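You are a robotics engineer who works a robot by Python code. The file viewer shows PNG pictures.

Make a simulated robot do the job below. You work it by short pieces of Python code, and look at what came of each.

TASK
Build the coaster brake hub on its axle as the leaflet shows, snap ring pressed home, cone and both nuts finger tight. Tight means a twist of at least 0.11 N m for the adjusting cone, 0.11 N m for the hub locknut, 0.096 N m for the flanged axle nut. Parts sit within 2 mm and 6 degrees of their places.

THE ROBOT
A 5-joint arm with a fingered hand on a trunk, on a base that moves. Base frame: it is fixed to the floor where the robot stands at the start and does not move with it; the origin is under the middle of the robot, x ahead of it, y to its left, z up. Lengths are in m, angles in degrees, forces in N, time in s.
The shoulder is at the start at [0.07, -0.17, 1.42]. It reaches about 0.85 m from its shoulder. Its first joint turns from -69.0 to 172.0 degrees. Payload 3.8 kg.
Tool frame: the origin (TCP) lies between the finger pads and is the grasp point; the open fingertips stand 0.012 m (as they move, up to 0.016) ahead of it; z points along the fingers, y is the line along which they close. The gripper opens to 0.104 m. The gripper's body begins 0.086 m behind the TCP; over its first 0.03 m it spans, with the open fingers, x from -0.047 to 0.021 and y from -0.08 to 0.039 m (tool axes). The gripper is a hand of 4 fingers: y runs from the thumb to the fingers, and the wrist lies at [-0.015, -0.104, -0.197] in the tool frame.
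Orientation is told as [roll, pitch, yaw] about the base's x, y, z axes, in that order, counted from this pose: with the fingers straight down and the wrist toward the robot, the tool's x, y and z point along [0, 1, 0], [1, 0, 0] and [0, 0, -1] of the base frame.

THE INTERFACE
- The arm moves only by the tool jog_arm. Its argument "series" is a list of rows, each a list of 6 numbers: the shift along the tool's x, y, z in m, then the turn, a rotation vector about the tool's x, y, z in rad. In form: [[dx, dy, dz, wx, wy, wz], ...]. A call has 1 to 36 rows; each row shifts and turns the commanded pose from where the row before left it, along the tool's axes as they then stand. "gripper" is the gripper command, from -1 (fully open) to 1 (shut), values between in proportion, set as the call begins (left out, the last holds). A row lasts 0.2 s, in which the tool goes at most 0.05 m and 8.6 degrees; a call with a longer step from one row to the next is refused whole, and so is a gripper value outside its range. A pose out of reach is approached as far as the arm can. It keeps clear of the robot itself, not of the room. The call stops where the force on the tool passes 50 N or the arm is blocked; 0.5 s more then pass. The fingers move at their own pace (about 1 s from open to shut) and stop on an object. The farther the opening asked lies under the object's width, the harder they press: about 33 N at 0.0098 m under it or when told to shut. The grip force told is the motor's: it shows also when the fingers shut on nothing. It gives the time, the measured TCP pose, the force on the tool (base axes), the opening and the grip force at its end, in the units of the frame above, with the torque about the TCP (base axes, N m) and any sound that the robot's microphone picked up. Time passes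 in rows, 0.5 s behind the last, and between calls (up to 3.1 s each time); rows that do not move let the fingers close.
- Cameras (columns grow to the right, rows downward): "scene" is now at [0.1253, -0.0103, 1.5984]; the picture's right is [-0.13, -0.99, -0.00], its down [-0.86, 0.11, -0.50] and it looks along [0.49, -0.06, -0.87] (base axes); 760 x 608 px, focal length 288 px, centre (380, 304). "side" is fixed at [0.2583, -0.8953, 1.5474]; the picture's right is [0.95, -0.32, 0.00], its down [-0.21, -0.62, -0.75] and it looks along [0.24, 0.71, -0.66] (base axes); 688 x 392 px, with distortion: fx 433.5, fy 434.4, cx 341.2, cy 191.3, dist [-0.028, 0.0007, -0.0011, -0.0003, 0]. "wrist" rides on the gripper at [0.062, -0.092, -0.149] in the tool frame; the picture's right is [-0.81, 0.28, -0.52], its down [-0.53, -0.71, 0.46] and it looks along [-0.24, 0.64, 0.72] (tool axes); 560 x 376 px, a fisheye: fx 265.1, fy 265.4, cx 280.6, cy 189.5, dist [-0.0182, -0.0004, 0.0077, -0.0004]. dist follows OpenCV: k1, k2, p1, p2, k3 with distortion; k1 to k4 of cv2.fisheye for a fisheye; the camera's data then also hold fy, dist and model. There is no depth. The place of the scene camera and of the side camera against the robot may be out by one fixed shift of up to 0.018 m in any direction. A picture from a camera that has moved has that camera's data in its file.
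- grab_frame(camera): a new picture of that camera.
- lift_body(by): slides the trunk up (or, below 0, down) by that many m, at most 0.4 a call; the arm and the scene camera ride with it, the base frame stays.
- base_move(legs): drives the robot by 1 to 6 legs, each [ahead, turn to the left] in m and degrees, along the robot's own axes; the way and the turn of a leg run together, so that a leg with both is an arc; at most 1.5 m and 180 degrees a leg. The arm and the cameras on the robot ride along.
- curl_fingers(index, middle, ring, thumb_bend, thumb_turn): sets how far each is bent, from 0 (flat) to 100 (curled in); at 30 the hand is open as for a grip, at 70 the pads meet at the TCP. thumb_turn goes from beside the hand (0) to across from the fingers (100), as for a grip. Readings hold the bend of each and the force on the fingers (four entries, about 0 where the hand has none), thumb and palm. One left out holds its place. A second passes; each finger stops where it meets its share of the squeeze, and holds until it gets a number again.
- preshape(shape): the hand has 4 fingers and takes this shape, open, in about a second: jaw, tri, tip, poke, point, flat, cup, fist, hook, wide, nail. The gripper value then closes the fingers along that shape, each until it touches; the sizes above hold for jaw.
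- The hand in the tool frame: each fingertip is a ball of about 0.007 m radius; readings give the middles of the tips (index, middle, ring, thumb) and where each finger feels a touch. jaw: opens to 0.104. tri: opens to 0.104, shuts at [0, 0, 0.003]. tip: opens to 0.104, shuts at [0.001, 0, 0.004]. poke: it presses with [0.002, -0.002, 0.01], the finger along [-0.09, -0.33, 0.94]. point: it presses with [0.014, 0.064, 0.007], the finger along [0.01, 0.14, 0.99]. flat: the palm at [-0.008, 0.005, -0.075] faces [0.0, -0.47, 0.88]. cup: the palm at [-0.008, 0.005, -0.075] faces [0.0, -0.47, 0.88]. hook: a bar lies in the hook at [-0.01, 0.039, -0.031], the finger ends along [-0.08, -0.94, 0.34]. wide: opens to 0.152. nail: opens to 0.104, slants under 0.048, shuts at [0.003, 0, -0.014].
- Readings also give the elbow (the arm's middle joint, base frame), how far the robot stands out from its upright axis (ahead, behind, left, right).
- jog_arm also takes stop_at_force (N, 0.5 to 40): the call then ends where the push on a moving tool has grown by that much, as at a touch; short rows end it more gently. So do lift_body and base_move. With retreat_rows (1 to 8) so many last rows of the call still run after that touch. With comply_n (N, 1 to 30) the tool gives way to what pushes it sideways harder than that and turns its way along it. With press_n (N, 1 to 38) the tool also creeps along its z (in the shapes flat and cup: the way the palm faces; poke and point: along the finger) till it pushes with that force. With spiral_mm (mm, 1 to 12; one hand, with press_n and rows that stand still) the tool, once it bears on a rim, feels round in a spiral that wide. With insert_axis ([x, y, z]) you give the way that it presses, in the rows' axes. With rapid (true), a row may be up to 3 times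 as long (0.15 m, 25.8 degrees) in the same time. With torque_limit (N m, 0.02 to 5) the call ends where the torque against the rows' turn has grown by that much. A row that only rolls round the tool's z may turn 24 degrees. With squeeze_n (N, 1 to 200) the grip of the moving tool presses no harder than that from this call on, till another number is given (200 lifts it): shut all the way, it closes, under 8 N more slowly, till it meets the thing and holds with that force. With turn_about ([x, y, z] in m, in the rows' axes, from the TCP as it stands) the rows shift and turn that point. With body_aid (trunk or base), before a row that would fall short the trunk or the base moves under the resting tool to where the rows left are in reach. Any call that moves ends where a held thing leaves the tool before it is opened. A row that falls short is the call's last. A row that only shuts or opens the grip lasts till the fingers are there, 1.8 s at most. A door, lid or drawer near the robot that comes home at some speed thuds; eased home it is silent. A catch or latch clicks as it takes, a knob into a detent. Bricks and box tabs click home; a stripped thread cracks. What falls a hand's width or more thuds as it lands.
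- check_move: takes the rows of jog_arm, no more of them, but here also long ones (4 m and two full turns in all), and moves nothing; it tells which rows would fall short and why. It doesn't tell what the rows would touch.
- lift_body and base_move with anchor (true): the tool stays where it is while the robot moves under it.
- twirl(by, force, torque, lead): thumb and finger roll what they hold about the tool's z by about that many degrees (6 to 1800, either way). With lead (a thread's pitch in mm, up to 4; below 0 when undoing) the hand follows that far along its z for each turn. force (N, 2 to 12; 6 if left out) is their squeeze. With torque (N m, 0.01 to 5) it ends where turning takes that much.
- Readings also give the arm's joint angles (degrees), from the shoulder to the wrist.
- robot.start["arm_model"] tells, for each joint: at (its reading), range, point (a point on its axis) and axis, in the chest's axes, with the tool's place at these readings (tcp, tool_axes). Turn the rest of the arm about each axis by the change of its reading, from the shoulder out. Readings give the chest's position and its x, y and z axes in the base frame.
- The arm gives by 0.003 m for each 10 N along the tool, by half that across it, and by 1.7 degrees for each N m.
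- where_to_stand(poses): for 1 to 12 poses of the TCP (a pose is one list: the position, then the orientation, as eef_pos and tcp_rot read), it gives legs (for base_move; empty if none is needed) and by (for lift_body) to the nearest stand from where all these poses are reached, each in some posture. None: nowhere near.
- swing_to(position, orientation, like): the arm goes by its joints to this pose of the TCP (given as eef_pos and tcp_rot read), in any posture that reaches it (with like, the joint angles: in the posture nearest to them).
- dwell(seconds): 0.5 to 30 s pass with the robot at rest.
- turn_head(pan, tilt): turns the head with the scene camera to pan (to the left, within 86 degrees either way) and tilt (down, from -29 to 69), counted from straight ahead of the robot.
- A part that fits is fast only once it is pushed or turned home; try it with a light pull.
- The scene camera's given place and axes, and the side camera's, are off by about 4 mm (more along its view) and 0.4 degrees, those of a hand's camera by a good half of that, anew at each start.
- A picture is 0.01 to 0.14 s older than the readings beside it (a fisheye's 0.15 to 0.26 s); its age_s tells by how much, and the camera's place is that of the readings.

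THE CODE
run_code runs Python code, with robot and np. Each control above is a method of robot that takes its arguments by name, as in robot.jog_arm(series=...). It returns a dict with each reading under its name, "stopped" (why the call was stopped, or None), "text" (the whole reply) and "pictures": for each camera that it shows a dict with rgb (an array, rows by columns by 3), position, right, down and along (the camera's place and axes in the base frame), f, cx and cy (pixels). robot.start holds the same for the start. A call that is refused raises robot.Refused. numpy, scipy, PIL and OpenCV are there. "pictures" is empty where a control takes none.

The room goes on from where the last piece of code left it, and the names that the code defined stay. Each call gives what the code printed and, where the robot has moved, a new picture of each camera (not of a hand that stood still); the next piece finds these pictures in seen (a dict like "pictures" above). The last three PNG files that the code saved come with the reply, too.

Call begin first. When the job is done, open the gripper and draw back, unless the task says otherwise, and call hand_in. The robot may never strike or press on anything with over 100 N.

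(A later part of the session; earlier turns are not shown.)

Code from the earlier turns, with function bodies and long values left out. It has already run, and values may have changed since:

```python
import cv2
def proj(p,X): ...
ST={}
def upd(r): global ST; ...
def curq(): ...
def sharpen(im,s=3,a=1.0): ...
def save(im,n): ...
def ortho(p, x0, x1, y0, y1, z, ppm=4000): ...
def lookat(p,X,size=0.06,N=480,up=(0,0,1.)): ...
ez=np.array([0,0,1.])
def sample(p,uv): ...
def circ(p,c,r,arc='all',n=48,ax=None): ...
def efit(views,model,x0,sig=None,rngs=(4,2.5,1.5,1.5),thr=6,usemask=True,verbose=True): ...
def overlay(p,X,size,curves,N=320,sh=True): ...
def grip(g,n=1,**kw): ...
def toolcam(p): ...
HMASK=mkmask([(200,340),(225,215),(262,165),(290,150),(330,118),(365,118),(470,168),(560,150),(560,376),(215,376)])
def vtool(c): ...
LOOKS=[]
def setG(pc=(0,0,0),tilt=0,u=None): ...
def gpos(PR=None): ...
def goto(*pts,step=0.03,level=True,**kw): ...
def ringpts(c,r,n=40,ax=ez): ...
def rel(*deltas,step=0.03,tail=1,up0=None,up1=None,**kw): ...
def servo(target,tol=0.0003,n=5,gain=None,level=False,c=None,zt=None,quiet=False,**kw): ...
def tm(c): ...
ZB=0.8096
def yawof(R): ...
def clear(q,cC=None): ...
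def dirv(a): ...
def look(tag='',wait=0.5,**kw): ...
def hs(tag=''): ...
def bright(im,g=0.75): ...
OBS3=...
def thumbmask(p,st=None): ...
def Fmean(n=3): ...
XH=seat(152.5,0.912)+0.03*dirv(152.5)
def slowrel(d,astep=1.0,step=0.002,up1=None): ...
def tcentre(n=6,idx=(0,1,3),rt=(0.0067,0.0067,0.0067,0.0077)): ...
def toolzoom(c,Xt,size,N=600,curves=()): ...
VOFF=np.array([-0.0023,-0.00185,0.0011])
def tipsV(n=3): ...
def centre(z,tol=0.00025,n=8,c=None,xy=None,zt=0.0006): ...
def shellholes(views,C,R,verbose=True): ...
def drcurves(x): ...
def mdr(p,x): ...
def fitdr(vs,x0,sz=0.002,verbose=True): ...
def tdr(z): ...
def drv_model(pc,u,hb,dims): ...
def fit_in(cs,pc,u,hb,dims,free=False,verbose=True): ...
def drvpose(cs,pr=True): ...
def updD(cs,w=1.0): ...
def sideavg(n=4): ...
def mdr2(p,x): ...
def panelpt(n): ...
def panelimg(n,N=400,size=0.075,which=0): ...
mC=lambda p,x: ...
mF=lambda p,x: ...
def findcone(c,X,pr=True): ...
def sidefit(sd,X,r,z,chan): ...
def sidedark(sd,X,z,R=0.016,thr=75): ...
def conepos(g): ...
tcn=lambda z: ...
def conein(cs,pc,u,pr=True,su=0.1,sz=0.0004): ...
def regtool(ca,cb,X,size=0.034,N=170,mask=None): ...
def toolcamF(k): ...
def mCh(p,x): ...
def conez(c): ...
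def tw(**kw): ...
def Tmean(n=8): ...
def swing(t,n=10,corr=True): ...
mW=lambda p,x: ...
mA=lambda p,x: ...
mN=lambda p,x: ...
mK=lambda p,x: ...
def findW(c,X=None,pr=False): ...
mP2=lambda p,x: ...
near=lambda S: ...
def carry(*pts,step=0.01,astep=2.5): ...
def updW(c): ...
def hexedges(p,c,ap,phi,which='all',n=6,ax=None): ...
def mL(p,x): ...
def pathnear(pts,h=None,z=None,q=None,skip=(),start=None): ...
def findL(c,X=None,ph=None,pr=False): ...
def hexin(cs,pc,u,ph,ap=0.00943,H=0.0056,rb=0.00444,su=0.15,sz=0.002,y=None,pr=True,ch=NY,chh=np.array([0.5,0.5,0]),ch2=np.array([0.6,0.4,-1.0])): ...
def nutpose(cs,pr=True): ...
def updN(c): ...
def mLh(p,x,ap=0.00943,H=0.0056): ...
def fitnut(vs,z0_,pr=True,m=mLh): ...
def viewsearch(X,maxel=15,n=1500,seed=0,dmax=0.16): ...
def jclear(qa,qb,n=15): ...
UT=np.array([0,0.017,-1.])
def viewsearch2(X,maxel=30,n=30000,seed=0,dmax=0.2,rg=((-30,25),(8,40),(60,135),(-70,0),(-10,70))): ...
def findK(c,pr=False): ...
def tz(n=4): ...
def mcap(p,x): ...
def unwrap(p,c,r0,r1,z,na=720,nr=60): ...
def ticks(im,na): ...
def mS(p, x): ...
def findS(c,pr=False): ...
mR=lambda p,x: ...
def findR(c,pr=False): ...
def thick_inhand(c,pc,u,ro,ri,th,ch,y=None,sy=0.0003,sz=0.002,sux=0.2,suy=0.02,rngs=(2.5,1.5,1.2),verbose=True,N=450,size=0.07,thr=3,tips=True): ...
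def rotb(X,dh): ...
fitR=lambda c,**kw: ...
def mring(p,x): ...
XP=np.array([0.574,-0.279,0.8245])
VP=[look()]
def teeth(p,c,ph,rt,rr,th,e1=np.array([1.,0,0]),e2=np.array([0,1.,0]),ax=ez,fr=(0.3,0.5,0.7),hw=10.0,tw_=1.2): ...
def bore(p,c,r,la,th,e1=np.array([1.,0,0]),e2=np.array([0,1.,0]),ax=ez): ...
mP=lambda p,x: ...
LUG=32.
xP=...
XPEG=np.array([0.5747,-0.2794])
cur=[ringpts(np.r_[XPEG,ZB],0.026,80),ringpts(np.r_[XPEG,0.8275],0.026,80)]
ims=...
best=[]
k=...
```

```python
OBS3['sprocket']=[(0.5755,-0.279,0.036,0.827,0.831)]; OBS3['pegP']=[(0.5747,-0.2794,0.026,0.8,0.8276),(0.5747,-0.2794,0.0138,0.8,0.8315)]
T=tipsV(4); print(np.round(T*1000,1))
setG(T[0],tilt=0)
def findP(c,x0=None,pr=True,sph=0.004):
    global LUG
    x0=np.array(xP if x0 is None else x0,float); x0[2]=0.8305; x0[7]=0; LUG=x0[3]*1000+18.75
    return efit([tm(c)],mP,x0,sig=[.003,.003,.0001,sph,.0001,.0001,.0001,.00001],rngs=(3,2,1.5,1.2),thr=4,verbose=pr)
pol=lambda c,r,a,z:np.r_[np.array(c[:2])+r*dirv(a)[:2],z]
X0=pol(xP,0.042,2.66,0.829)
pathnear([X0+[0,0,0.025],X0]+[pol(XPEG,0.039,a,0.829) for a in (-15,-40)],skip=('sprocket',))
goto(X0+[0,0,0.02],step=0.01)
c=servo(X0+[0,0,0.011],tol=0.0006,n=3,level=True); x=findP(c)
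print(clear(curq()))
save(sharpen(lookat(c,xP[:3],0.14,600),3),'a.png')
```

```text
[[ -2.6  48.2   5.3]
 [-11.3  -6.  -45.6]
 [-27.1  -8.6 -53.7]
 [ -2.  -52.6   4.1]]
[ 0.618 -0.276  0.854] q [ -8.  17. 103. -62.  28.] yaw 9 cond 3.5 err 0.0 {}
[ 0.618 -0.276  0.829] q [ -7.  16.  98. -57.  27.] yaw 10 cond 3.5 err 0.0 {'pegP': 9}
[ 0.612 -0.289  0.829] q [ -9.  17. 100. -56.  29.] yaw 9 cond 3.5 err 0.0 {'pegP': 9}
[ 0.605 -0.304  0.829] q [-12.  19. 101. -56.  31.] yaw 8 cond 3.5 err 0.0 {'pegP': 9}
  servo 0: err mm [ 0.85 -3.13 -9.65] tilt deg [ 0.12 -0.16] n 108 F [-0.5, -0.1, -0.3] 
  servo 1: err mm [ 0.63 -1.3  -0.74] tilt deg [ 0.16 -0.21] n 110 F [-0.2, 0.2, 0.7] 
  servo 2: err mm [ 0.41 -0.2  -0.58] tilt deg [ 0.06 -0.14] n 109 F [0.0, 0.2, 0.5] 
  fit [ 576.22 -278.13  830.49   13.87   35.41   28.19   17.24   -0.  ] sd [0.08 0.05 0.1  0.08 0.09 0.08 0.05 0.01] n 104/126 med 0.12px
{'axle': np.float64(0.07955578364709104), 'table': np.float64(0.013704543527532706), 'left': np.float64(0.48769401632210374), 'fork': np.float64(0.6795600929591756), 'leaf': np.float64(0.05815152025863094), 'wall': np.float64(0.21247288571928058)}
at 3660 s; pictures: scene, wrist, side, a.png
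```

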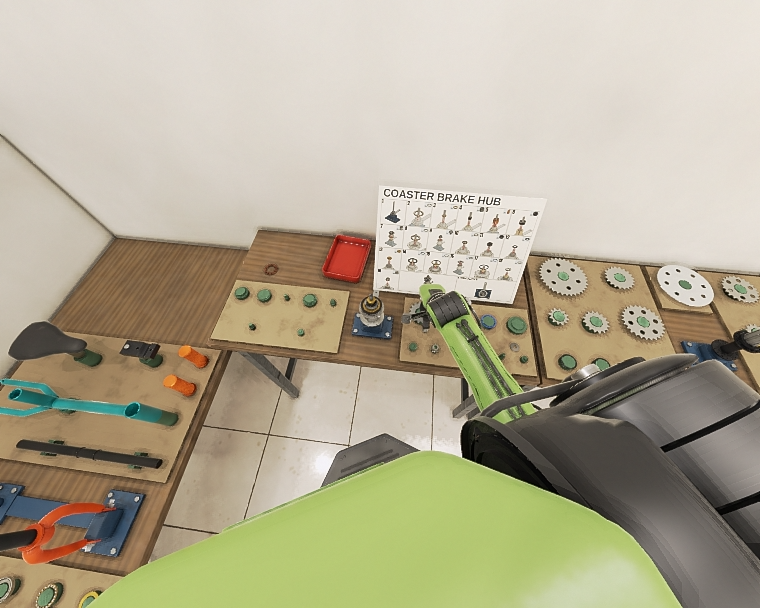

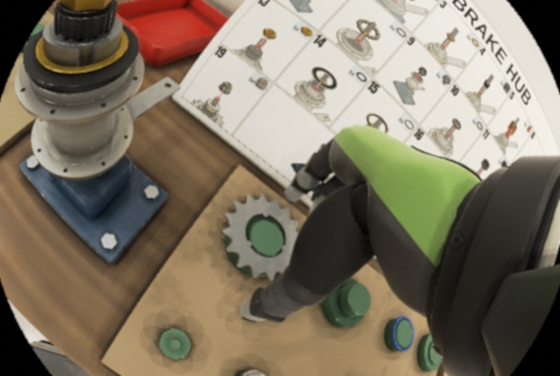

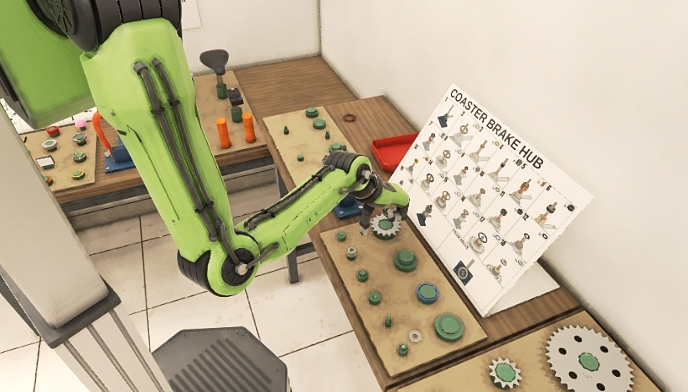

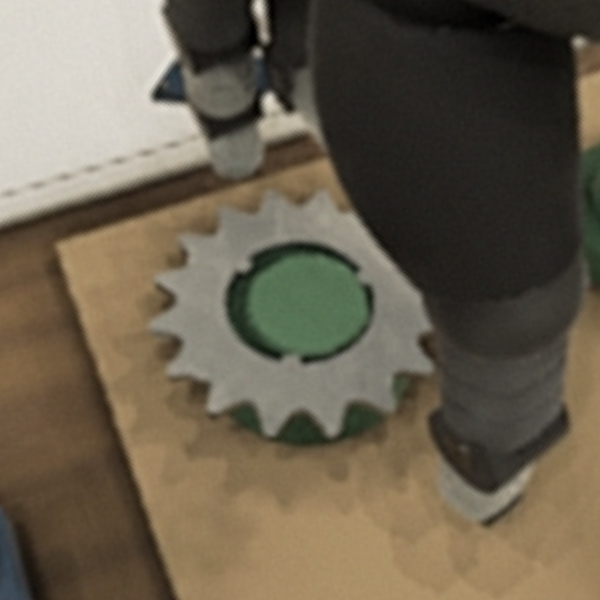

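```python
rel((0,0,-0.011),step=0.002,stop_at_force=2); c=servo(X0,tol=0.0007,n=2); xc=findP(c); hs()
goto(pol(xP,0.039,2.66,0.829),step=0.001,level=False,stop_at_force=2,soft=True); c=look(verbose=False); xc=findP(c,xc); hs()
def arcstep(a,r=0.0392):
    global c,xc
    p,_=gpos(vtool(c)); e=pol(XPEG,r,a,0.829)-p
    rr=rel(e,step=0.0012,stop_at_force=3,soft=True); c=look(wait=0,verbose=False); p,_=gpos(vtool(c))
    d=p[:2]-xc[:2]; af=np.degrees(np.arctan2(d[1],d[0]))
    best=None
    x0=xc.copy(); x0[3]=min(xc[3],(af+11.25+1)/1000)
    xc=findP(c,x0,pr=False); d=p[:2]-xc[:2]
    print(f'finger az {np.degrees(np.arctan2(d[1],d[0])):.1f} r {np.hypot(*d)*1000:.1f}  gap az {xc[3]*1000-11.25:.1f} centre-peg',np.round((xc[:2]-XPEG)*1000,1),ST['finger forces'],ST['ft_force'])
    return rr
for a in (-1,-5,-9,-13):
    if arcstep(a)['stopped']: break
save(overlay(c,xc[:3],0.11,[cv[0] for cv,ch in mP(c,xc)],600),'a.png')
```

```text
servo 0: err mm [ 0.12  0.29 -1.24] tilt deg [ 0.05 -0.1 ] n 109 F [0.6, 0.1, -0.3] 
  fit [ 576.27 -278.18  830.49   13.8    35.4    28.2    17.26   -0.  ] sd [0.08 0.05 0.1  0.08 0.09 0.08 0.05 0.01] n 101/126 med 0.14px
 open 0.0852 ff 0.1 0.1 touch [None, None] q [ -7.  16.  98. -56.  27.]
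  fit [ 572.92 -278.55  830.5    18.81   35.42   28.18   17.25   -0.  ] sd [0.08 0.05 0.1  0.09 0.09 0.08 0.05 0.01] n 96/126 med 0.15px
 open 0.0853 ff 0.2 0.1 touch [None, None] q [ -8.  16.  99. -57.  26.]
finger az -1.3 r 41.7  gap az -3.6 centre-peg [-1.7  0.8] [0.0, 0.0, 0.0, 0.0, 0.0, 0.0] [0.0, -0.9, 0.5]
finger az -6.4 r 40.7  gap az -9.0 centre-peg [-1.6  0.8] [0.0, 0.1, 0.0, 0.0, 0.0, 0.0] [0.4, -0.4, -0.2]
finger az -10.3 r 40.6  gap az -15.3 centre-peg [-2.   0.8] [0.1, 0.0, 0.1, 0.0, 0.0, 0.0] [0.6, 0.1, 0.1]
finger az -13.5 r 41.7  gap az -15.2 centre-peg [-1.9  0.9] [0.0, 0.0, 0.1, 0.0, 0.0, 0.1] [0.4, -0.7, 0.1]
at 3669 s; pictures: scene, wrist, side, a.png
```

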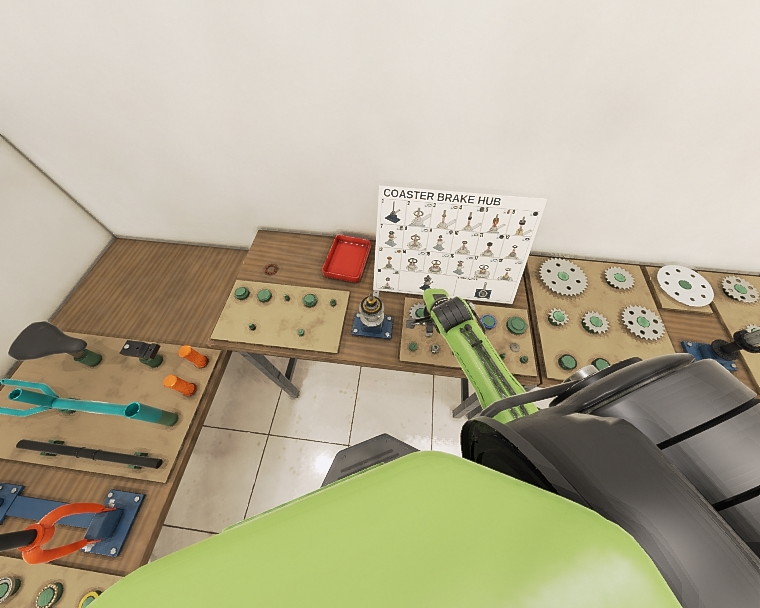

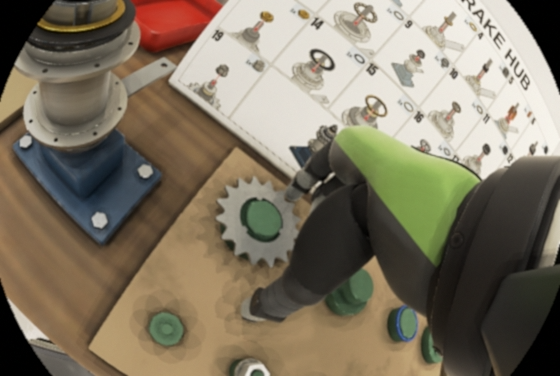

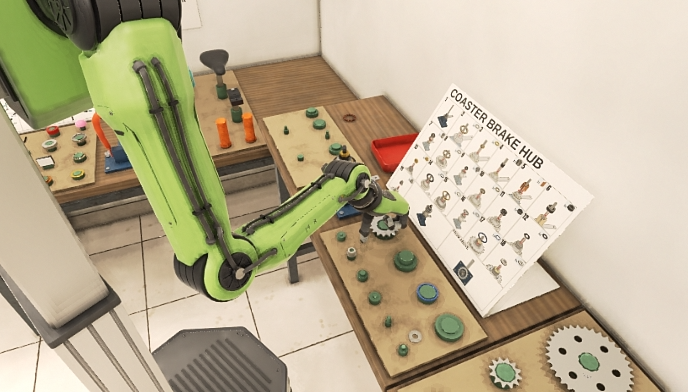

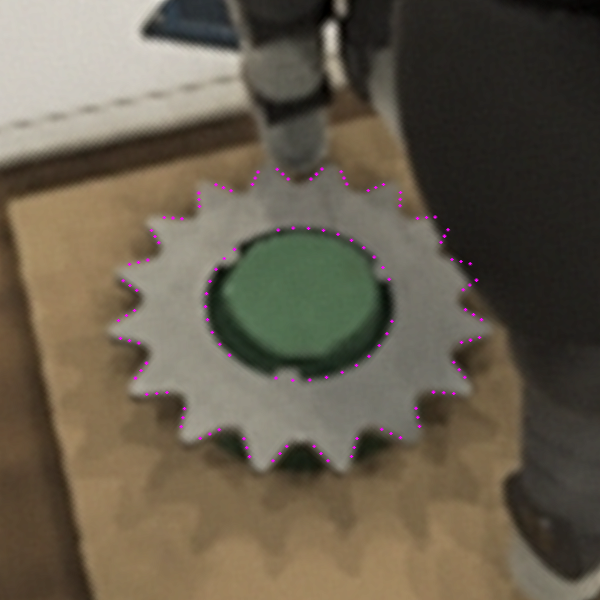

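```python
def lugphase(k,c,z=0.8305,e1=np.array([1.,0,0]),e2=np.array([0,1.,0]),ch=np.array([1.,-0.5,0.3]),mask=True):
    a=np.radians(np.arange(720)/2); c=np.r_[c[:2],z] if z else np.array(c); I=0
    for r in (0.0157,0.0161,0.0165):
        uv=proj(k,c+r*(np.cos(a)[:,None]*e1+np.sin(a)[:,None]*e2)); I=I+sample(k,uv)@ch
    from scipy.ndimage import uniform_filter1d as uf
    s=uf(I,26,mode='wrap')-uf(I,70,mode='wrap'); s3=s.reshape(3,240).sum(0); i=np.argmax(s3)
    each=[(np.argmax(np.roll(s,-(i+240*j-16))[:33])-16+i)/2 for j in range(3)]
    return i/2,each
for k in LOOKS[-8:]:
    best=None
    for ph in (5,12,20):
        x0=xc.copy(); x0[3]=ph/1000; x0[:2]=XPEG; x=findP(k,x0,pr=False,sph=0.008)
        if best is None: best=[]
        best.append(round(x[3]*1000%22.5,1))
    print(np.round((x[:2]-XPEG)*1000,1),best,lugphase(k,x),np.round(gpos(vtool(k))[0],4))
```

```text
[1.6 1.2] [np.float64(13.9), np.float64(13.9), np.float64(13.9)] (np.float64(30.5), [np.float64(35.0), np.float64(32.0), np.float64(30.5)]) [ 0.6175 -0.2749  0.8407]
[1.5 1.3] [np.float64(13.9), np.float64(13.9), np.float64(13.9)] (np.float64(30.0), [np.float64(34.0), np.float64(33.5), np.float64(30.0)]) [ 0.6177 -0.276   0.8406]
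[1.6 1.2] [np.float64(13.8), np.float64(13.8), np.float64(13.8)] (np.float64(30.5), [np.float64(33.5), np.float64(33.0), np.float64(30.5)]) [ 0.618  -0.2765  0.8302]
[-1.8  0.9] [np.float64(18.8), np.float64(18.8), np.float64(18.8)] (np.float64(37.0), [np.float64(37.0), np.float64(37.0), np.float64(36.0)]) [ 0.6133 -0.2736  0.8307]
[-1.8  0.8] [np.float64(18.7), np.float64(18.7), np.float64(18.7)] (np.float64(45.0), [np.float64(44.0), np.float64(37.0), np.float64(41.0)]) [ 0.6147 -0.2796  0.8284]
[-1.8  0.9] [np.float64(18.7), np.float64(18.7), np.float64(18.7)] (np.float64(39.0), [np.float64(39.0), np.float64(33.0), np.float64(34.5)]) [ 0.6135 -0.2831  0.8287]
[-2.   0.8] [np.float64(18.5), np.float64(18.5), np.float64(18.5)] (np.float64(35.5), [np.float64(35.5), np.float64(33.0), np.float64(36.0)]) [ 0.6127 -0.2858  0.8292]
[-1.9  0.9] [np.float64(0.4), np.float64(18.5), np.float64(18.5)] (np.float64(32.5), [np.float64(36.0), np.float64(39.0), np.float64(38.0)]) [ 0.6134 -0.2882  0.8293]
at 3669 s; pictures: none, as the robot has not moved
```

```python
xc[3]=0.0185; xc=findP(c,xc); F0=Fmean(4)
RF=0.0405
def arcstep(da,dr=0):
    global c,xc,RF
    p,_=gpos(vtool(c)); d=p[:2]-xc[:2]; af=np.degrees(np.arctan2(d[1],d[0])); RF+=dr
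    e=pol(xc,RF,af+da,0.829)-p
    rr=rel(e,step=0.001,stop_at_force=5,soft=True); c=look(wait=0.5,verbose=False); p,_=gpos(vtool(c))
    x0=xc.copy(); x0[3]+=da/2000
    xc=findP(c,x0,pr=False,sph=0.008); d=p[:2]-xc[:2]
    print(f'finger az {np.degrees(np.arctan2(d[1],d[0])):.1f} r {np.hypot(*d)*1000:.1f} lug {xc[3]*1000+18.75:.1f} ({lugphase(c,xc)[0]}) centre-peg',np.round((xc[:2]-XPEG)*1000,1),ST['finger forces'],ST['ft_force'],(ST.get('touch') or [None])[0])
    return rr
for i in range(5):
    arcstep(0,-0.0005)
    if ST['finger forces'][0]>1.0: break
for i in range(3):
    if arcstep(-4)['stopped']: break
```

```text
fit [ 572.78 -278.5   830.49   18.55   35.37   28.11   17.28   -0.  ] sd [0.08 0.04 0.1  0.07 0.08 0.07 0.05 0.01] n 119/126 med 0.14px
finger az -15.6 r 40.4 lug 37.0 (34.0) centre-peg [-2.2  0.9] [0.1, 0.0, 0.1, 0.1, 0.1, 0.0] [0.6, -0.3, -0.9] None
finger az -15.3 r 39.5 lug 37.2 (38.5) centre-peg [-2.2  0.9] [0.5, 0.0, 0.0, 0.1, 0.1, 0.1] [1.1, 0.3, 0.3] [0.0031, 0.0447, 0.0031]
finger az -15.7 r 38.9 lug 37.3 (33.0) centre-peg [-2.3  0.9] [1.7, 0.1, 0.1, 0.1, 0.0, 0.0] [1.9, -0.4, -0.8] [0.0022, 0.0454, 0.0038]
finger az -17.5 r 39.0 lug 36.5 (41.0) centre-peg [-2.3  0.9] [1.6, 0.0, 0.1, 0.1, 0.0, 0.0] [1.7, 0.6, 0.0] [0.0028, 0.0448, 0.0029]
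finger az -22.9 r 39.2 lug 31.4 (28.0) centre-peg [-2.2  1.1] [1.5, 0.0, 0.1, 0.1, 0.0, 0.1] [0.4, -1.2, 0.3] [0.0032, 0.0449, 0.0042]
finger az -25.7 r 39.5 lug 29.7 (30.5) centre-peg [-2.2  1.1] [1.2, 0.0, 0.0, 0.0, 0.0, 0.0] [1.2, 0.4, -0.3] [0.0029, 0.0448, 0.0042]
at 3679 s; pictures: scene, wrist, side
```

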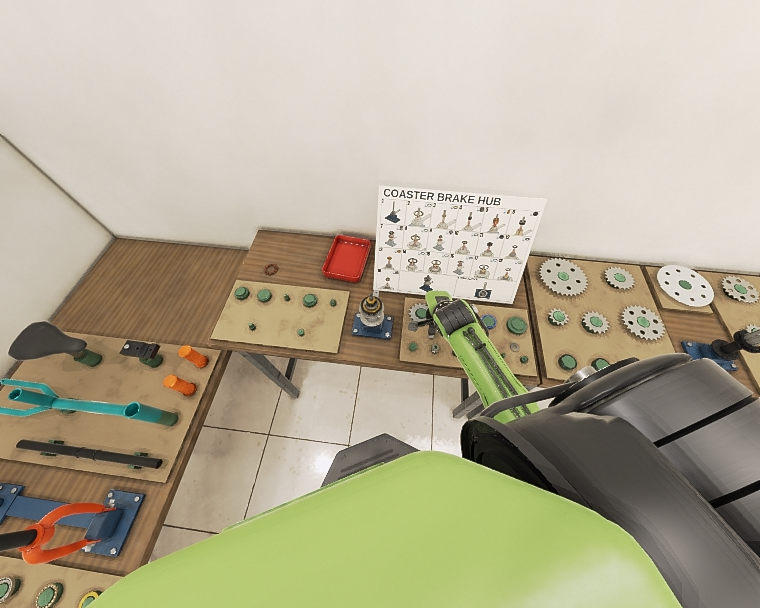

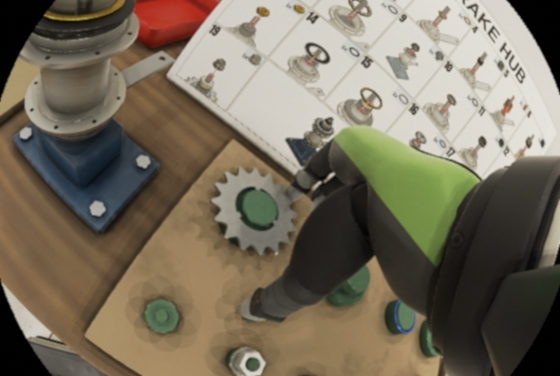

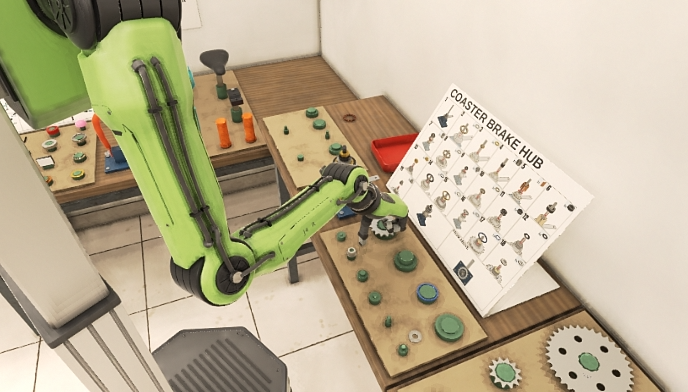

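```python
for i in range(2):
    if arcstep(-4.5)['stopped']: break
p,_=gpos(vtool(c)); d=p[:2]-xc[:2]; af=np.degrees(np.arctan2(d[1],d[0]))
goto(*[pol(xc,0.044,a,0.829) for a in (af,-20,-5,10,20)],step=0.003,level=False)
c=look(verbose=False); xc=findP(c,xc); RF=0.0405
for i in range(6):
    arcstep(0,-0.0005)
    if ST['finger forces'][0]>1.0: break
for i in range(12):
    lug=xc[3]*1000+18.75
    if lug<-4: break
    if arcstep(-min(4.5,max(2,lug+5.5)),-0.0003 if ST['finger forces'][0]<0.8 else 0)['stopped']: break
```

```text
finger az -31.6 r 39.3 lug 24.0 (20.5) centre-peg [-2.2  1.2] [1.2, 0.1, 0.0, 0.0, 0.1, 0.0] [1.7, -0.8, 0.3] [0.004, 0.0451, 0.0029]
finger az -37.2 r 39.1 lug 17.9 (18.0) centre-peg [-2.   1.6] [1.9, 0.1, 0.0, 0.0, 0.0, 0.1] [2.2, 0.4, 0.5] [0.0037, 0.0461, 0.0025]
  fit [ 572.74 -278.06  830.51    0.22   35.41   28.15   17.26   -0.  ] sd [0.09 0.06 0.1  0.1  0.09 0.08 0.06 0.01] n 71/126 med 0.10px
finger az 24.0 r 39.8 lug 18.6 (9.5) centre-peg [-1.9  1.1] [0.6, 0.0, 0.0, 0.0, 0.0, 0.0] [1.9, 1.0, -0.1] [-0.0021, 0.0437, 0.0046]
finger az 25.9 r 39.5 lug 18.7 (25.0) centre-peg [-1.9  1. ] [0.9, 0.0, 0.0, 0.0, 0.0, 0.1] [1.0, 0.1, -1.0] [-0.0025, 0.0454, 0.0023]
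finger az 25.9 r 39.9 lug 20.6 (22.5) centre-peg [-1.7  0.2] [1.3, 0.0, 0.0, 0.1, 0.0, 0.0] [1.5, 1.0, -0.2] [-0.0012, 0.0441, 0.004]
finger az 20.1 r 38.1 lug 14.6 (14.0) centre-peg [-1.7  1.5] [3.0, 0.0, 0.0, 0.0, 0.1, 0.1] [2.8, 0.9, -1.2] [-0.0008, 0.0448, 0.003]
finger az 16.7 r 39.0 lug 10.5 (9.5) centre-peg [-1.6  1.5] [3.3, 0.0, 0.0, 0.1, 0.0, 0.0] [3.7, 1.3, -0.5] [-0.0013, 0.0448, 0.0029]
finger az 11.8 r 38.8 lug 5.9 (5.0) centre-peg [-1.5  1.5] [3.1, 0.0, 0.0, 0.0, 0.1, 0.0] [2.1, 0.9, -0.4] [0.0004, 0.0454, 0.0049]
finger az 7.0 r 39.1 lug 1.5 (1.5) centre-peg [-1.6  1.8] [2.7, 0.0, 0.1, 0.1, 0.0, 0.1] [3.1, 1.1, 0.7] [0.0008, 0.0448, 0.0038]
finger az 3.6 r 39.2 lug -2.4 (1.0) centre-peg [-1.3  0.9] [2.4, 0.1, 0.0, 0.0, 0.1, 0.1] [2.7, 0.9, 0.1] [0.0017, 0.044, 0.003]
finger az -1.2 r 38.7 lug -8.0 (107.5) centre-peg [-1.  2.] [3.5, 0.0, 0.0, 0.0, 0.0, 0.1] [2.7, 0.6, 0.8] [0.0013, 0.0459, 0.0042]
at 3702 s; pictures: scene, wrist, side
```

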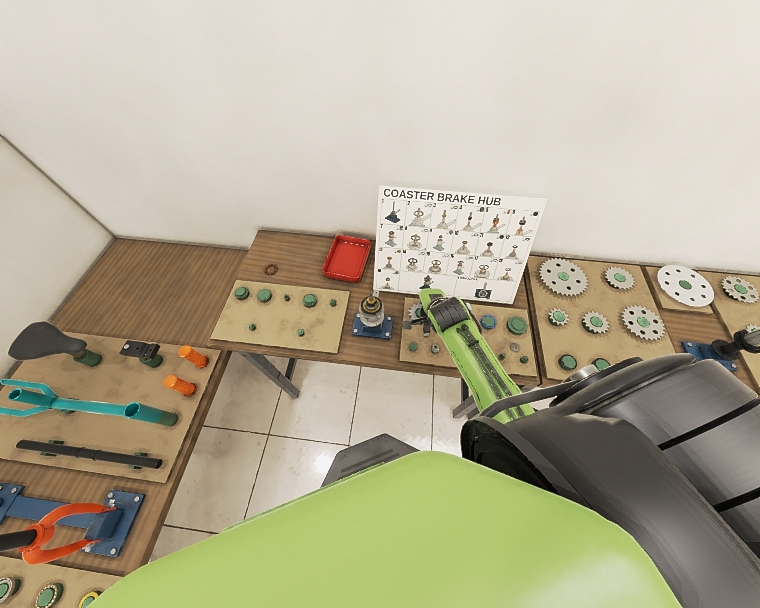

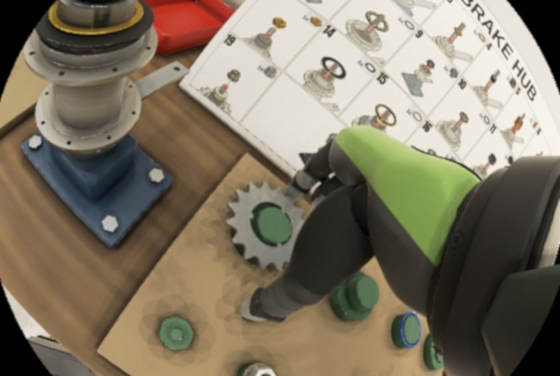

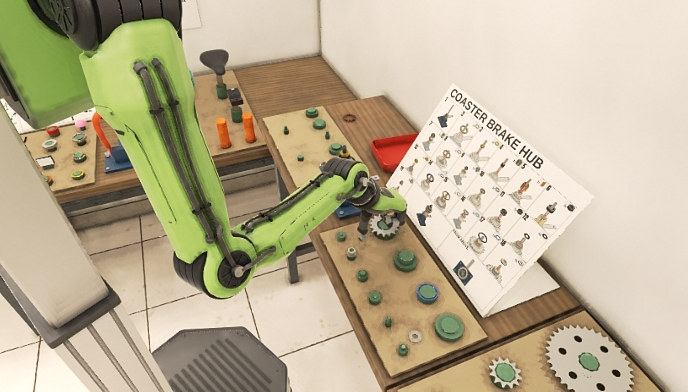

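```python
p,_=gpos(vtool(c)); d=(p[:2]-xc[:2]); d/=np.linalg.norm(d)
rel(np.r_[d*0.004,0],(0,0,0.012),(0,0,0.02),step=0.004)
upd(robot.preshape(shape='tri'))
def tipcircle(n=4):
    T=tipsV(n); A=T[[0,1,3]]; s=np.linalg.solve(np.c_[2*A[:,:2],np.ones(3)],(A[:,:2]**2).sum(1))
    print(ST['opening'],np.round(A*1000,1).tolist(),'centre',np.round(s[:2]*1000,2),'r',round(np.sqrt(s[2]+s[:2]@s[:2])*1000,2)); return A
for g in (-0.1,-0.2,-0.3,-0.48):
    grip(g,5,squeeze_n=10); tipcircle()
c=look(); xc=findP(c,xc); print('lug',xc[3]*1000+18.75)
save(np.hstack([sharpen(ortho(c,XP[0]-.045,XP[0]+.045,XP[1]-.045,XP[1]+.045,0.8305,6000),4)]),'a.png')
save(ticks(sharpen(unwrap(c,xc,0.012,0.022,0.8305,1440,100),4),1440),'b.png')
```

```text
0.0566 [[6.3, 33.4, 6.0], [-10.9, 34.6, 5.4], [-2.4, -37.8, 4.0]] centre [-4.97 -1.35] r 36.49
0.0614 [[6.4, 36.1, 5.6], [-10.0, 36.2, 5.5], [-2.3, -40.2, 4.0]] centre [-2.03 -1.63] r 38.62
0.0667 [[6.8, 39.6, 5.0], [-10.6, 39.2, 5.5], [-2.7, -43.2, 4.7]] centre [-0.96 -1.45] r 41.73
0.0765 [[6.8, 44.4, 5.4], [-10.6, 43.8, 5.6], [-1.6, -49.6, 4.1]] centre [-0.57 -2.32] r 47.24
 loc n=114+8 med=0.30 w=[-1.4  2.6  1.6  0.7  2.8 -0.6] sdTCP=[0.05 0.04 0.1 ]
  fit [ 571.59 -279.18  830.53  -28.81   35.48   28.23   17.41   -0.  ] sd [0.09 0.06 0.1  0.11 0.09 0.09 0.06 0.01] n 87/126 med 0.25px
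lug -10.060885571333724
at 3720 s; pictures: scene, wrist, side, a.png, b.png
```

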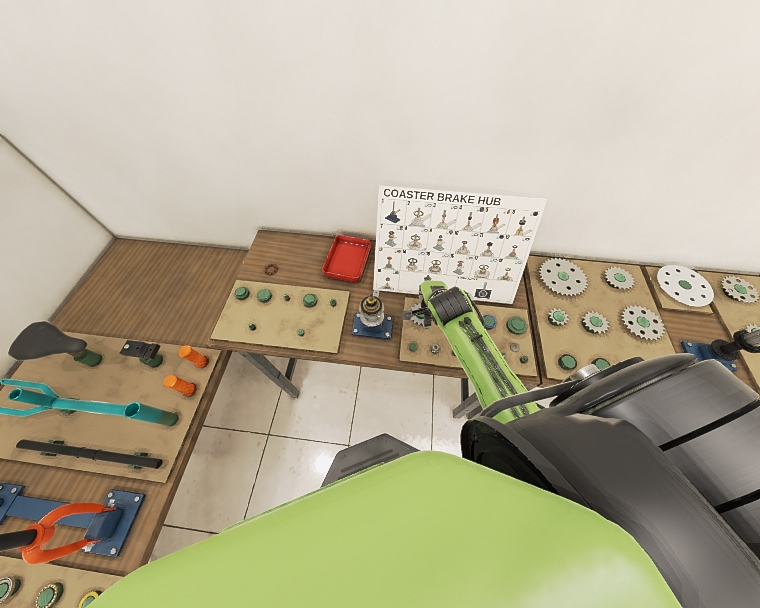

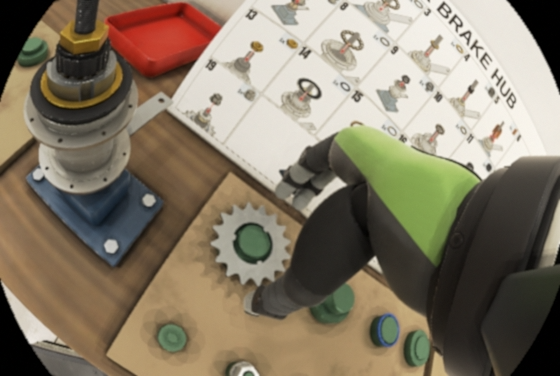

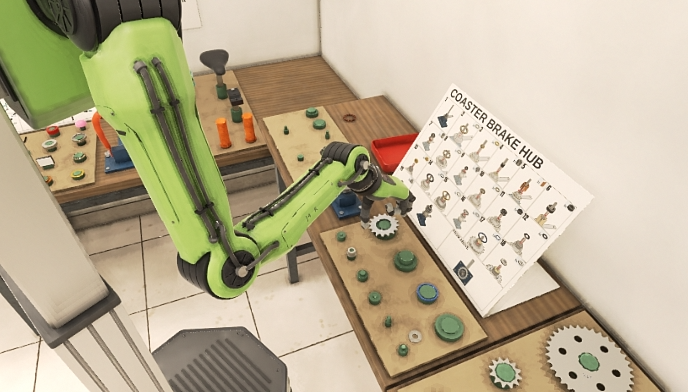

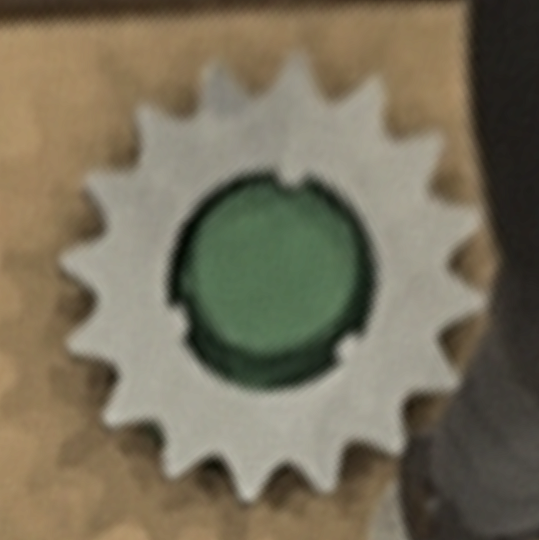

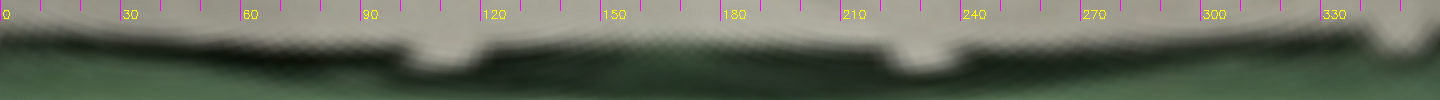

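```python
def mPt(p,x):
    ax=np.array([x[4]*100,x[5]*100,1.]); ax/=np.linalg.norm(ax); e1=np.array([1.,0,0])-ax*ax[0]; e1/=np.linalg.norm(e1); e2=np.cross(ax,e1)
    return [(teeth(p,x[:3],x[3]*1000,0.0354,0.0282,0,e1,e2,ax),np.array([0,0,-1.])),(bore(p,x[:3],0.01725,x[3]*1000+18.75,0,e1,e2,ax),np.array([-0.7,0,-0.3]))]
def findPt(vs,x0,pr=True):
    x=efit([tm(k) for k in vs],mPt,x0,sig=[.003,.003,.002,.005,.001,.001],rngs=(3,2,1.5,1.2),thr=4,verbose=False)
    if pr: print('  centre-peg',np.round((x[:2]-XPEG)*1000,2),'top',round(x[2]*1000,2),'lug',round(x[3]*1000+18.75,1),'tilt',np.round(np.degrees(x[4:6]*100),1))
    return x
xt=findPt([c],[xc[0],xc[1],0.832,xc[3],0,0])
setG((-0.002,-0.0017,0.0048),u=UT)
goto(np.r_[XPEG,0.842],step=0.008)
c=servo(np.r_[XPEG,0.842],tol=0.0006,n=2,level=True); xt=findPt([c],xt)
rel((0,0,-0.013),step=0.002,stop_at_force=2); c=servo(np.r_[XPEG,0.829],tol=0.0006,n=2); xt=findPt([c],xt); hs()
save(overlay(c,xt[:3],0.12,[cv[0] for cv,ch in mPt(c,xt)],600),'a.png')
```

```text
centre-peg [-3.86  0.57] top 832.7 lug -9.5 tilt [-5.5  0.5]
  servo 0: err mm [ 0.56 -1.61 -1.05] tilt deg [ 0.26 -0.05] n 104 F [-0.5, 0.1, -0.2] 
  servo 1: err mm [-0.36 -0.85 -0.21] tilt deg [ 0.17 -0.02] n 105 F [0.2, 0.3, -0.6] 
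  servo 2: err mm [-0.44  0.16 -0.04] tilt deg [0.14 0.03] n 105 F [0.0, -0.5, 0.7] 
  centre-peg [-3.54  0.4 ] top 832.17 lug -9.5 tilt [-5.9  0.5]
  servo 0: err mm [ 0.02 -0.7   0.21] tilt deg [ 0.22 -0.06] n 107 F [-0.5, -0.6, -0.2] 
  servo 1: err mm [-0.02 -0.58  0.21] tilt deg [ 0.22 -0.05] n 106 F [-0.5, -0.6, 0.3] 
  centre-peg [-3.51  0.4 ] top 832.08 lug -9.4 tilt [-6.2  0. ]
 open 0.0765 ff 0.0 0.0 touch [None, None] q [ -6.  16.  96. -55.  25.]
at 3727 s; pictures: scene, wrist, side, a.png
```

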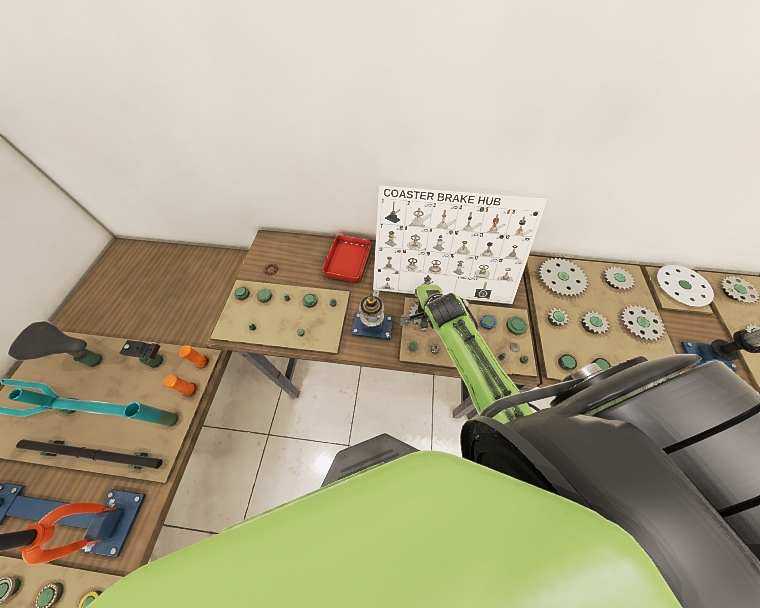

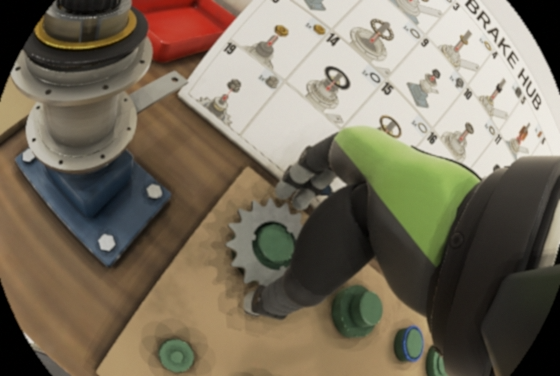

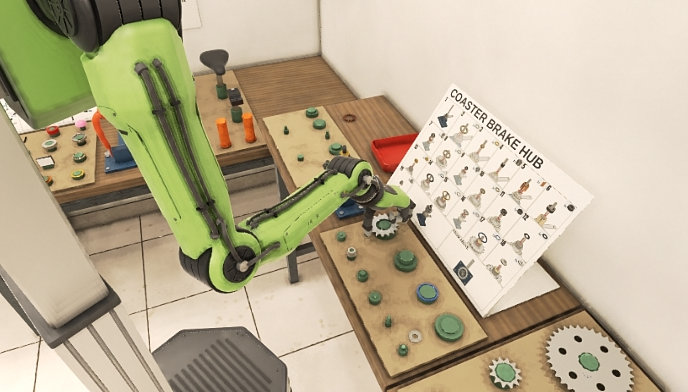

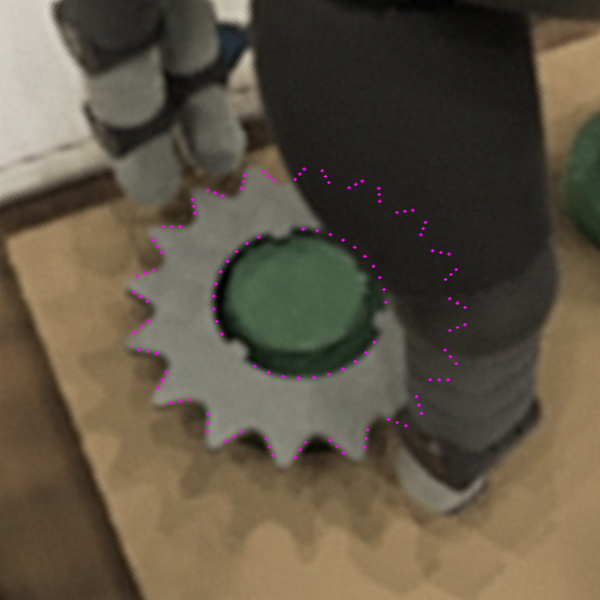

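```python
dv=np.r_[dirv(5)[:2],0]
for s in (0.004,0.001,0.001,0.001,0.001):
    r=rel(dv*s,step=0.001,stop_at_force=3,soft=True); c=look(verbose=False); hs(); xt=findPt([c],xt); print('   hand',np.round((gpos(vtool(c))[0][:2]-XPEG)*1000,1))
    if r['stopped'] or (abs(xt[4])<0.0002 and (xt[0]-XPEG[0])>-0.0008): break
```

```text
open 0.0769 ff 0.0 0.0 touch [None, None] q [ -6.  16.  96. -55.  26.]
  centre-peg [-0.23  0.9 ] top 830.39 lug -7.5 tilt [-0.1 -0.5]
   hand [ 4.4 -0.2]
at 3729 s; pictures: scene, wrist, side
```

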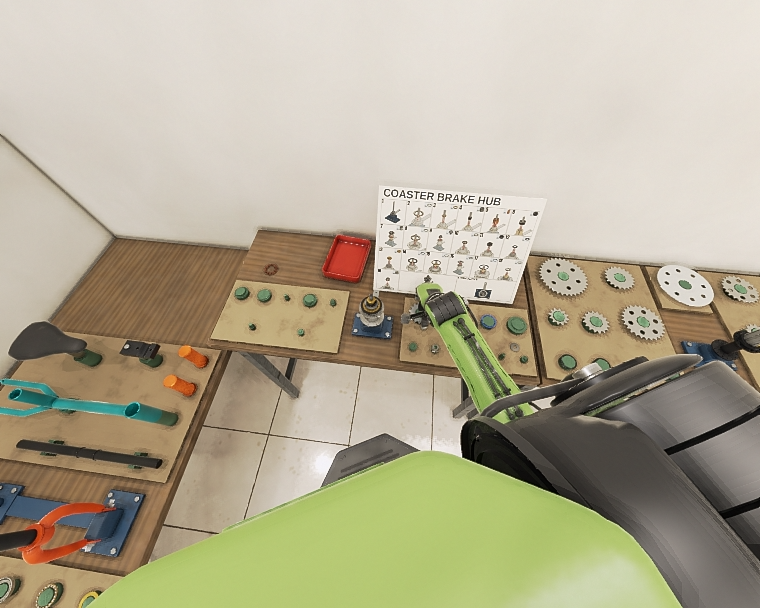

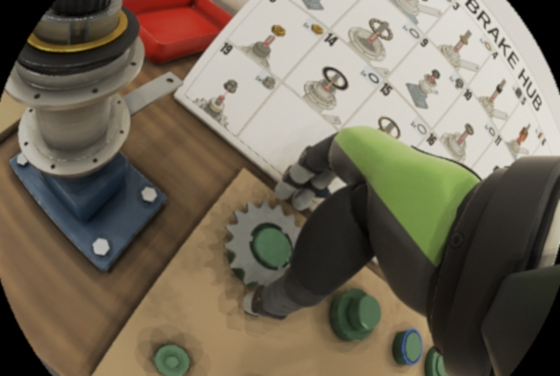

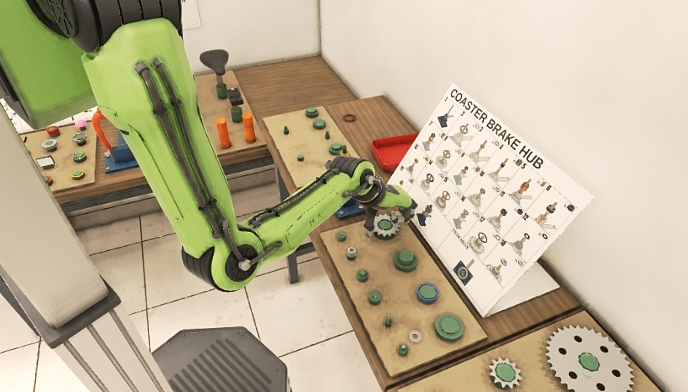

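```python
setG((-0.0018,-0.0017,0.0048),u=UT)
c=servo(np.r_[xt[:2],0.8277],tol=0.0004,zt=0.0003,n=7,level=True); xt=findPt([c],xt)
F00=Fmean(4)
grip(-0.36,4); hs()
grip(0.2,8,squeeze_n=10); hs(); print(Fmean(4)-F00)
pc=tcentre(4); print(tz(3))
c=look(); xt=findPt([c],xt); print(gpos(vtool(c)),yawof(vtool(c)[1]))
save(overlay(c,xt[:3],0.12,[cv[0] for cv,ch in mPt(c,xt)],600),'a.png')
```

```text
servo 0: err mm [-4.51  0.99 -0.91] tilt deg [0.08 0.09] n 108 F [0.2, -0.1, 0.1] 
  servo 1: err mm [-0.54  0.41 -0.95] tilt deg [ 0.2  -0.05] n 107 F [0.8, 0.8, -0.7] 
  servo 2: err mm [-0.47  0.39 -0.98] tilt deg [ 0.22 -0.05] n 107 F [0.0, -0.2, 0.2] 
  servo 3: err mm [ 0.6  -0.37  0.23] tilt deg [0.14 0.05] n 109 F [0.4, -0.3, -0.2] 
  servo 4: err mm [ 0.62 -0.4   0.17] tilt deg [0.14 0.04] n 109 F [0.6, 0.0, 0.3] 
  servo 5: err mm [ 0.62 -0.39  0.19] tilt deg [0.12 0.04] n 109 F [-0.6, -0.7, 0.4] 
  servo 6: err mm [-0.45 -0.47  0.45] tilt deg [0.09 0.06] n 109 F [0.0, 0.1, 0.0] 
  servo 7: err mm [-0.92  0.97 -0.68] tilt deg [0.01 0.14] n 109 F [0.4, -0.7, 1.1] 
  centre-peg [0.04 0.82] top 830.0 lug -7.5 tilt [-0.3 -0.4]
 open 0.0701 ff 0.0 0.0 touch [None, None] q [ -6.  16.  96. -54.  25.]
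 open 0.0615 ff 5.4 10.0 touch [[8.7, 32.8, 3.6], [0.7, -34.5, 3.7]] q [ -6.  16.  96. -54.  25.]
[-0.0125 -0.28    0.42  ]
  touch centre (visual frame), r [-0.51 -2.09  4.93 33.74] tips [-0.77 -2.72  5.04 38.7 ] ff [5.6, 4.8, 0.1, 0.0, 10.1, 0.1]
[4.1 4.6 2.8]
 loc n=108+9 med=0.33 w=[-1.4  2.1  0.9 -0.2  1.3  0.8] sdTCP=[0.07 0.04 0.11]
  centre-peg [-0.13  1.31] top 830.11 lug -7.5 tilt [-0.3  0. ]
(array([ 0.5748, -0.2794,  0.8281]), array([-0.0001,  0.0014,  1.    ])) 11.62736030491242
at 3748 s; pictures: scene, wrist, side, a.png
```

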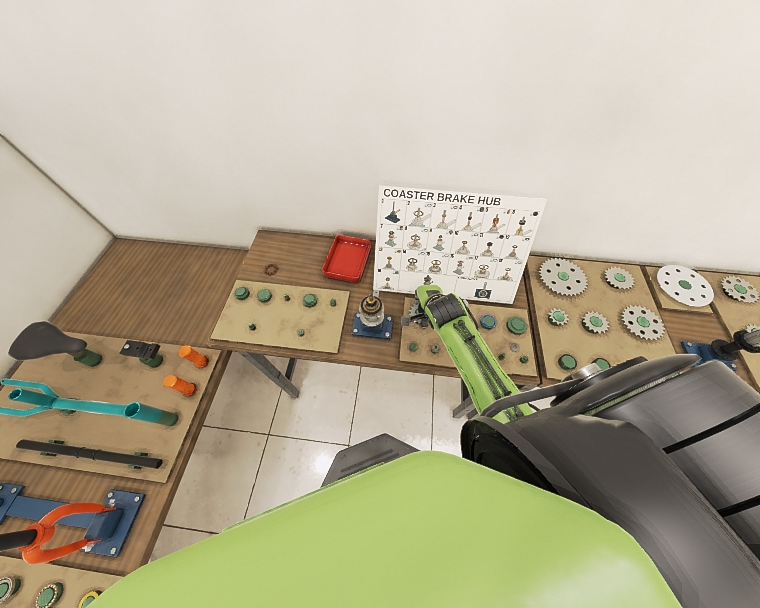

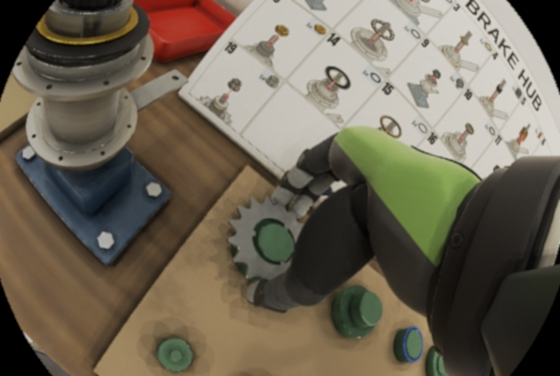

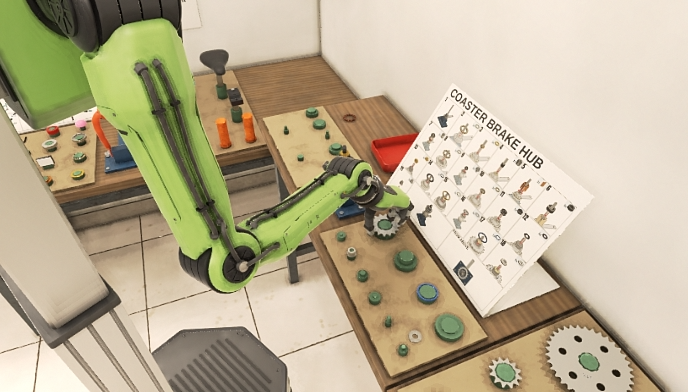

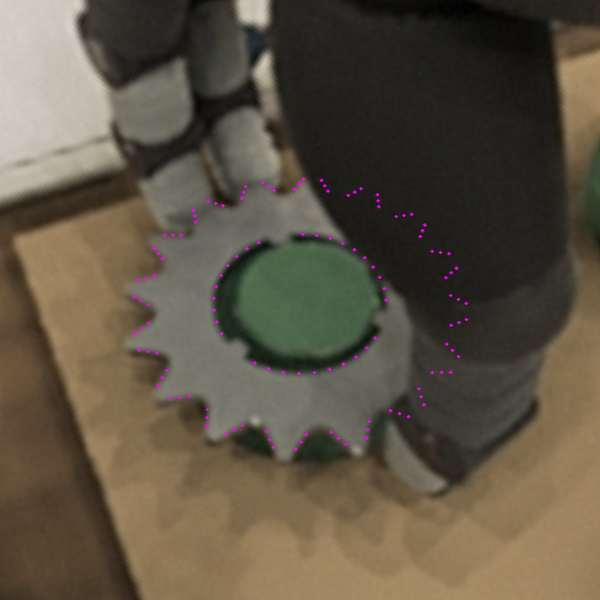

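```python
def sprk_inhand(c,x0=None,pr=True,y=None):
    """x: centre of the top face in the tool frame, lug angle about up from the tool's y (deg/1000), ux, uy"""
    tc=toolcam(c); M=thumbmask(c).copy()
    for t,rr in zip(np.array(c['raw']['st']['fingertips'])+VOFF,(0.0078,0.0078,0.0078,0.009)):
        uv=proj(tc,t[None])[0]; cv2.circle(M,(int(round(uv[0])),int(round(uv[1]))),int(np.ceil(rr/np.linalg.norm(t-tc['position'])*265)),0,-1)
    tc['mask']=M
    def m(p,x):
        ax=np.array([x[4]*100,x[5]*100,-1.]); ax/=np.linalg.norm(ax); e1=np.array([0,1.,0])-ax*ax[1]; e1/=np.linalg.norm(e1); e2=np.cross(ax,e1)
        return [(teeth(p,x[:3],x[3]*1000-18.75,0.0354,0.0282,0,e1,e2,ax),CH[0]),(bore(p,x[:3],0.01725,x[3]*1000,0,e1,e2,ax),CH[1])]
    x0=np.array(XH if x0 is None else x0,float)
    if y is not None: x0[1]=y
    x=efit([tc],m,x0,sig=[.001,0.0003,.001,.003,.0005,.0005],rngs=(2,1.5,1.2),thr=4,verbose=False)
    if pr: print('  top centre',np.round(x[:3]*1000,2),'lug',round(x[3]*1000,2),'u',np.round(x[4:6]*100,3))
    return x,toolzoom(c,x[:3],0.1,520,[cv[0] for cv,ch in m(tc,x)])
CH=[np.array([0,0,-1.]),np.array([-0.7,0,-0.3])]
Pv,Rv=vtool(c); XH=np.r_[Rv.T@(np.r_[xt[:2],0.8304]-Pv),(-7.5-yawof(Rv))/1000,0,0.00017]; print(XH*1000)
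a=sprk_inhand(c)
slowrel((0,0,0.002),step=0.001); hs(); slowrel((0,0,0.004),step=0.001); hs()
c=look(verbose=False); b=sprk_inhand(c)
robot.dwell(seconds=12); c=look(verbose=False); b=sprk_inhand(c); hs()
rel((0,0,0.01),(0,0,-0.01),(0,0,0.01),(0,0,-0.01),(0,0,0.01),(0,0,-0.01),step=0.01); c=look(verbose=False); d=sprk_inhand(c); hs()
save(np.hstack([a[1],b[1],d[1]]),'a.png')
```

```text
[ -0.5153  -1.633    2.4553 -19.1274   0.       0.17  ]
  top centre [-0.52 -1.66  2.73] lug -19.16 u [0.    0.012]
 open 0.0613 ff 5.2 10.2 touch [[8.5, 33.2, 3.5], [-0.1, -34.6, 3.2]] q [ -6.  16.  97. -55.  26.]
 open 0.0613 ff 5.5 9.8 touch [[8.9, 32.4, 4.2], [1.1, -34.2, 3.4]] q [ -6.  16.  98. -56.  26.]
  top centre [-0.29 -1.62  3.2 ] lug -19.22 u [0.014 0.009]
  top centre [-0.44 -1.46  3.04] lug -19.73 u [-0.033 -0.002]
 open 0.0608 ff 5.4 9.6 touch [[9.4, 33.0, 2.3], [0.0, -34.1, 2.7]] q [ -6.  16.  98. -56.  26.]
  top centre [-0.65 -1.55  2.82] lug -19.22 u [-0.036  0.002]
 open 0.0608 ff 5.4 9.7 touch [[9.6, 34.0, 2.9], [0.5, -34.0, 2.9]] q [ -6.  16.  98. -56.  26.]
at 3765 s; pictures: scene, wrist, side, a.png
```

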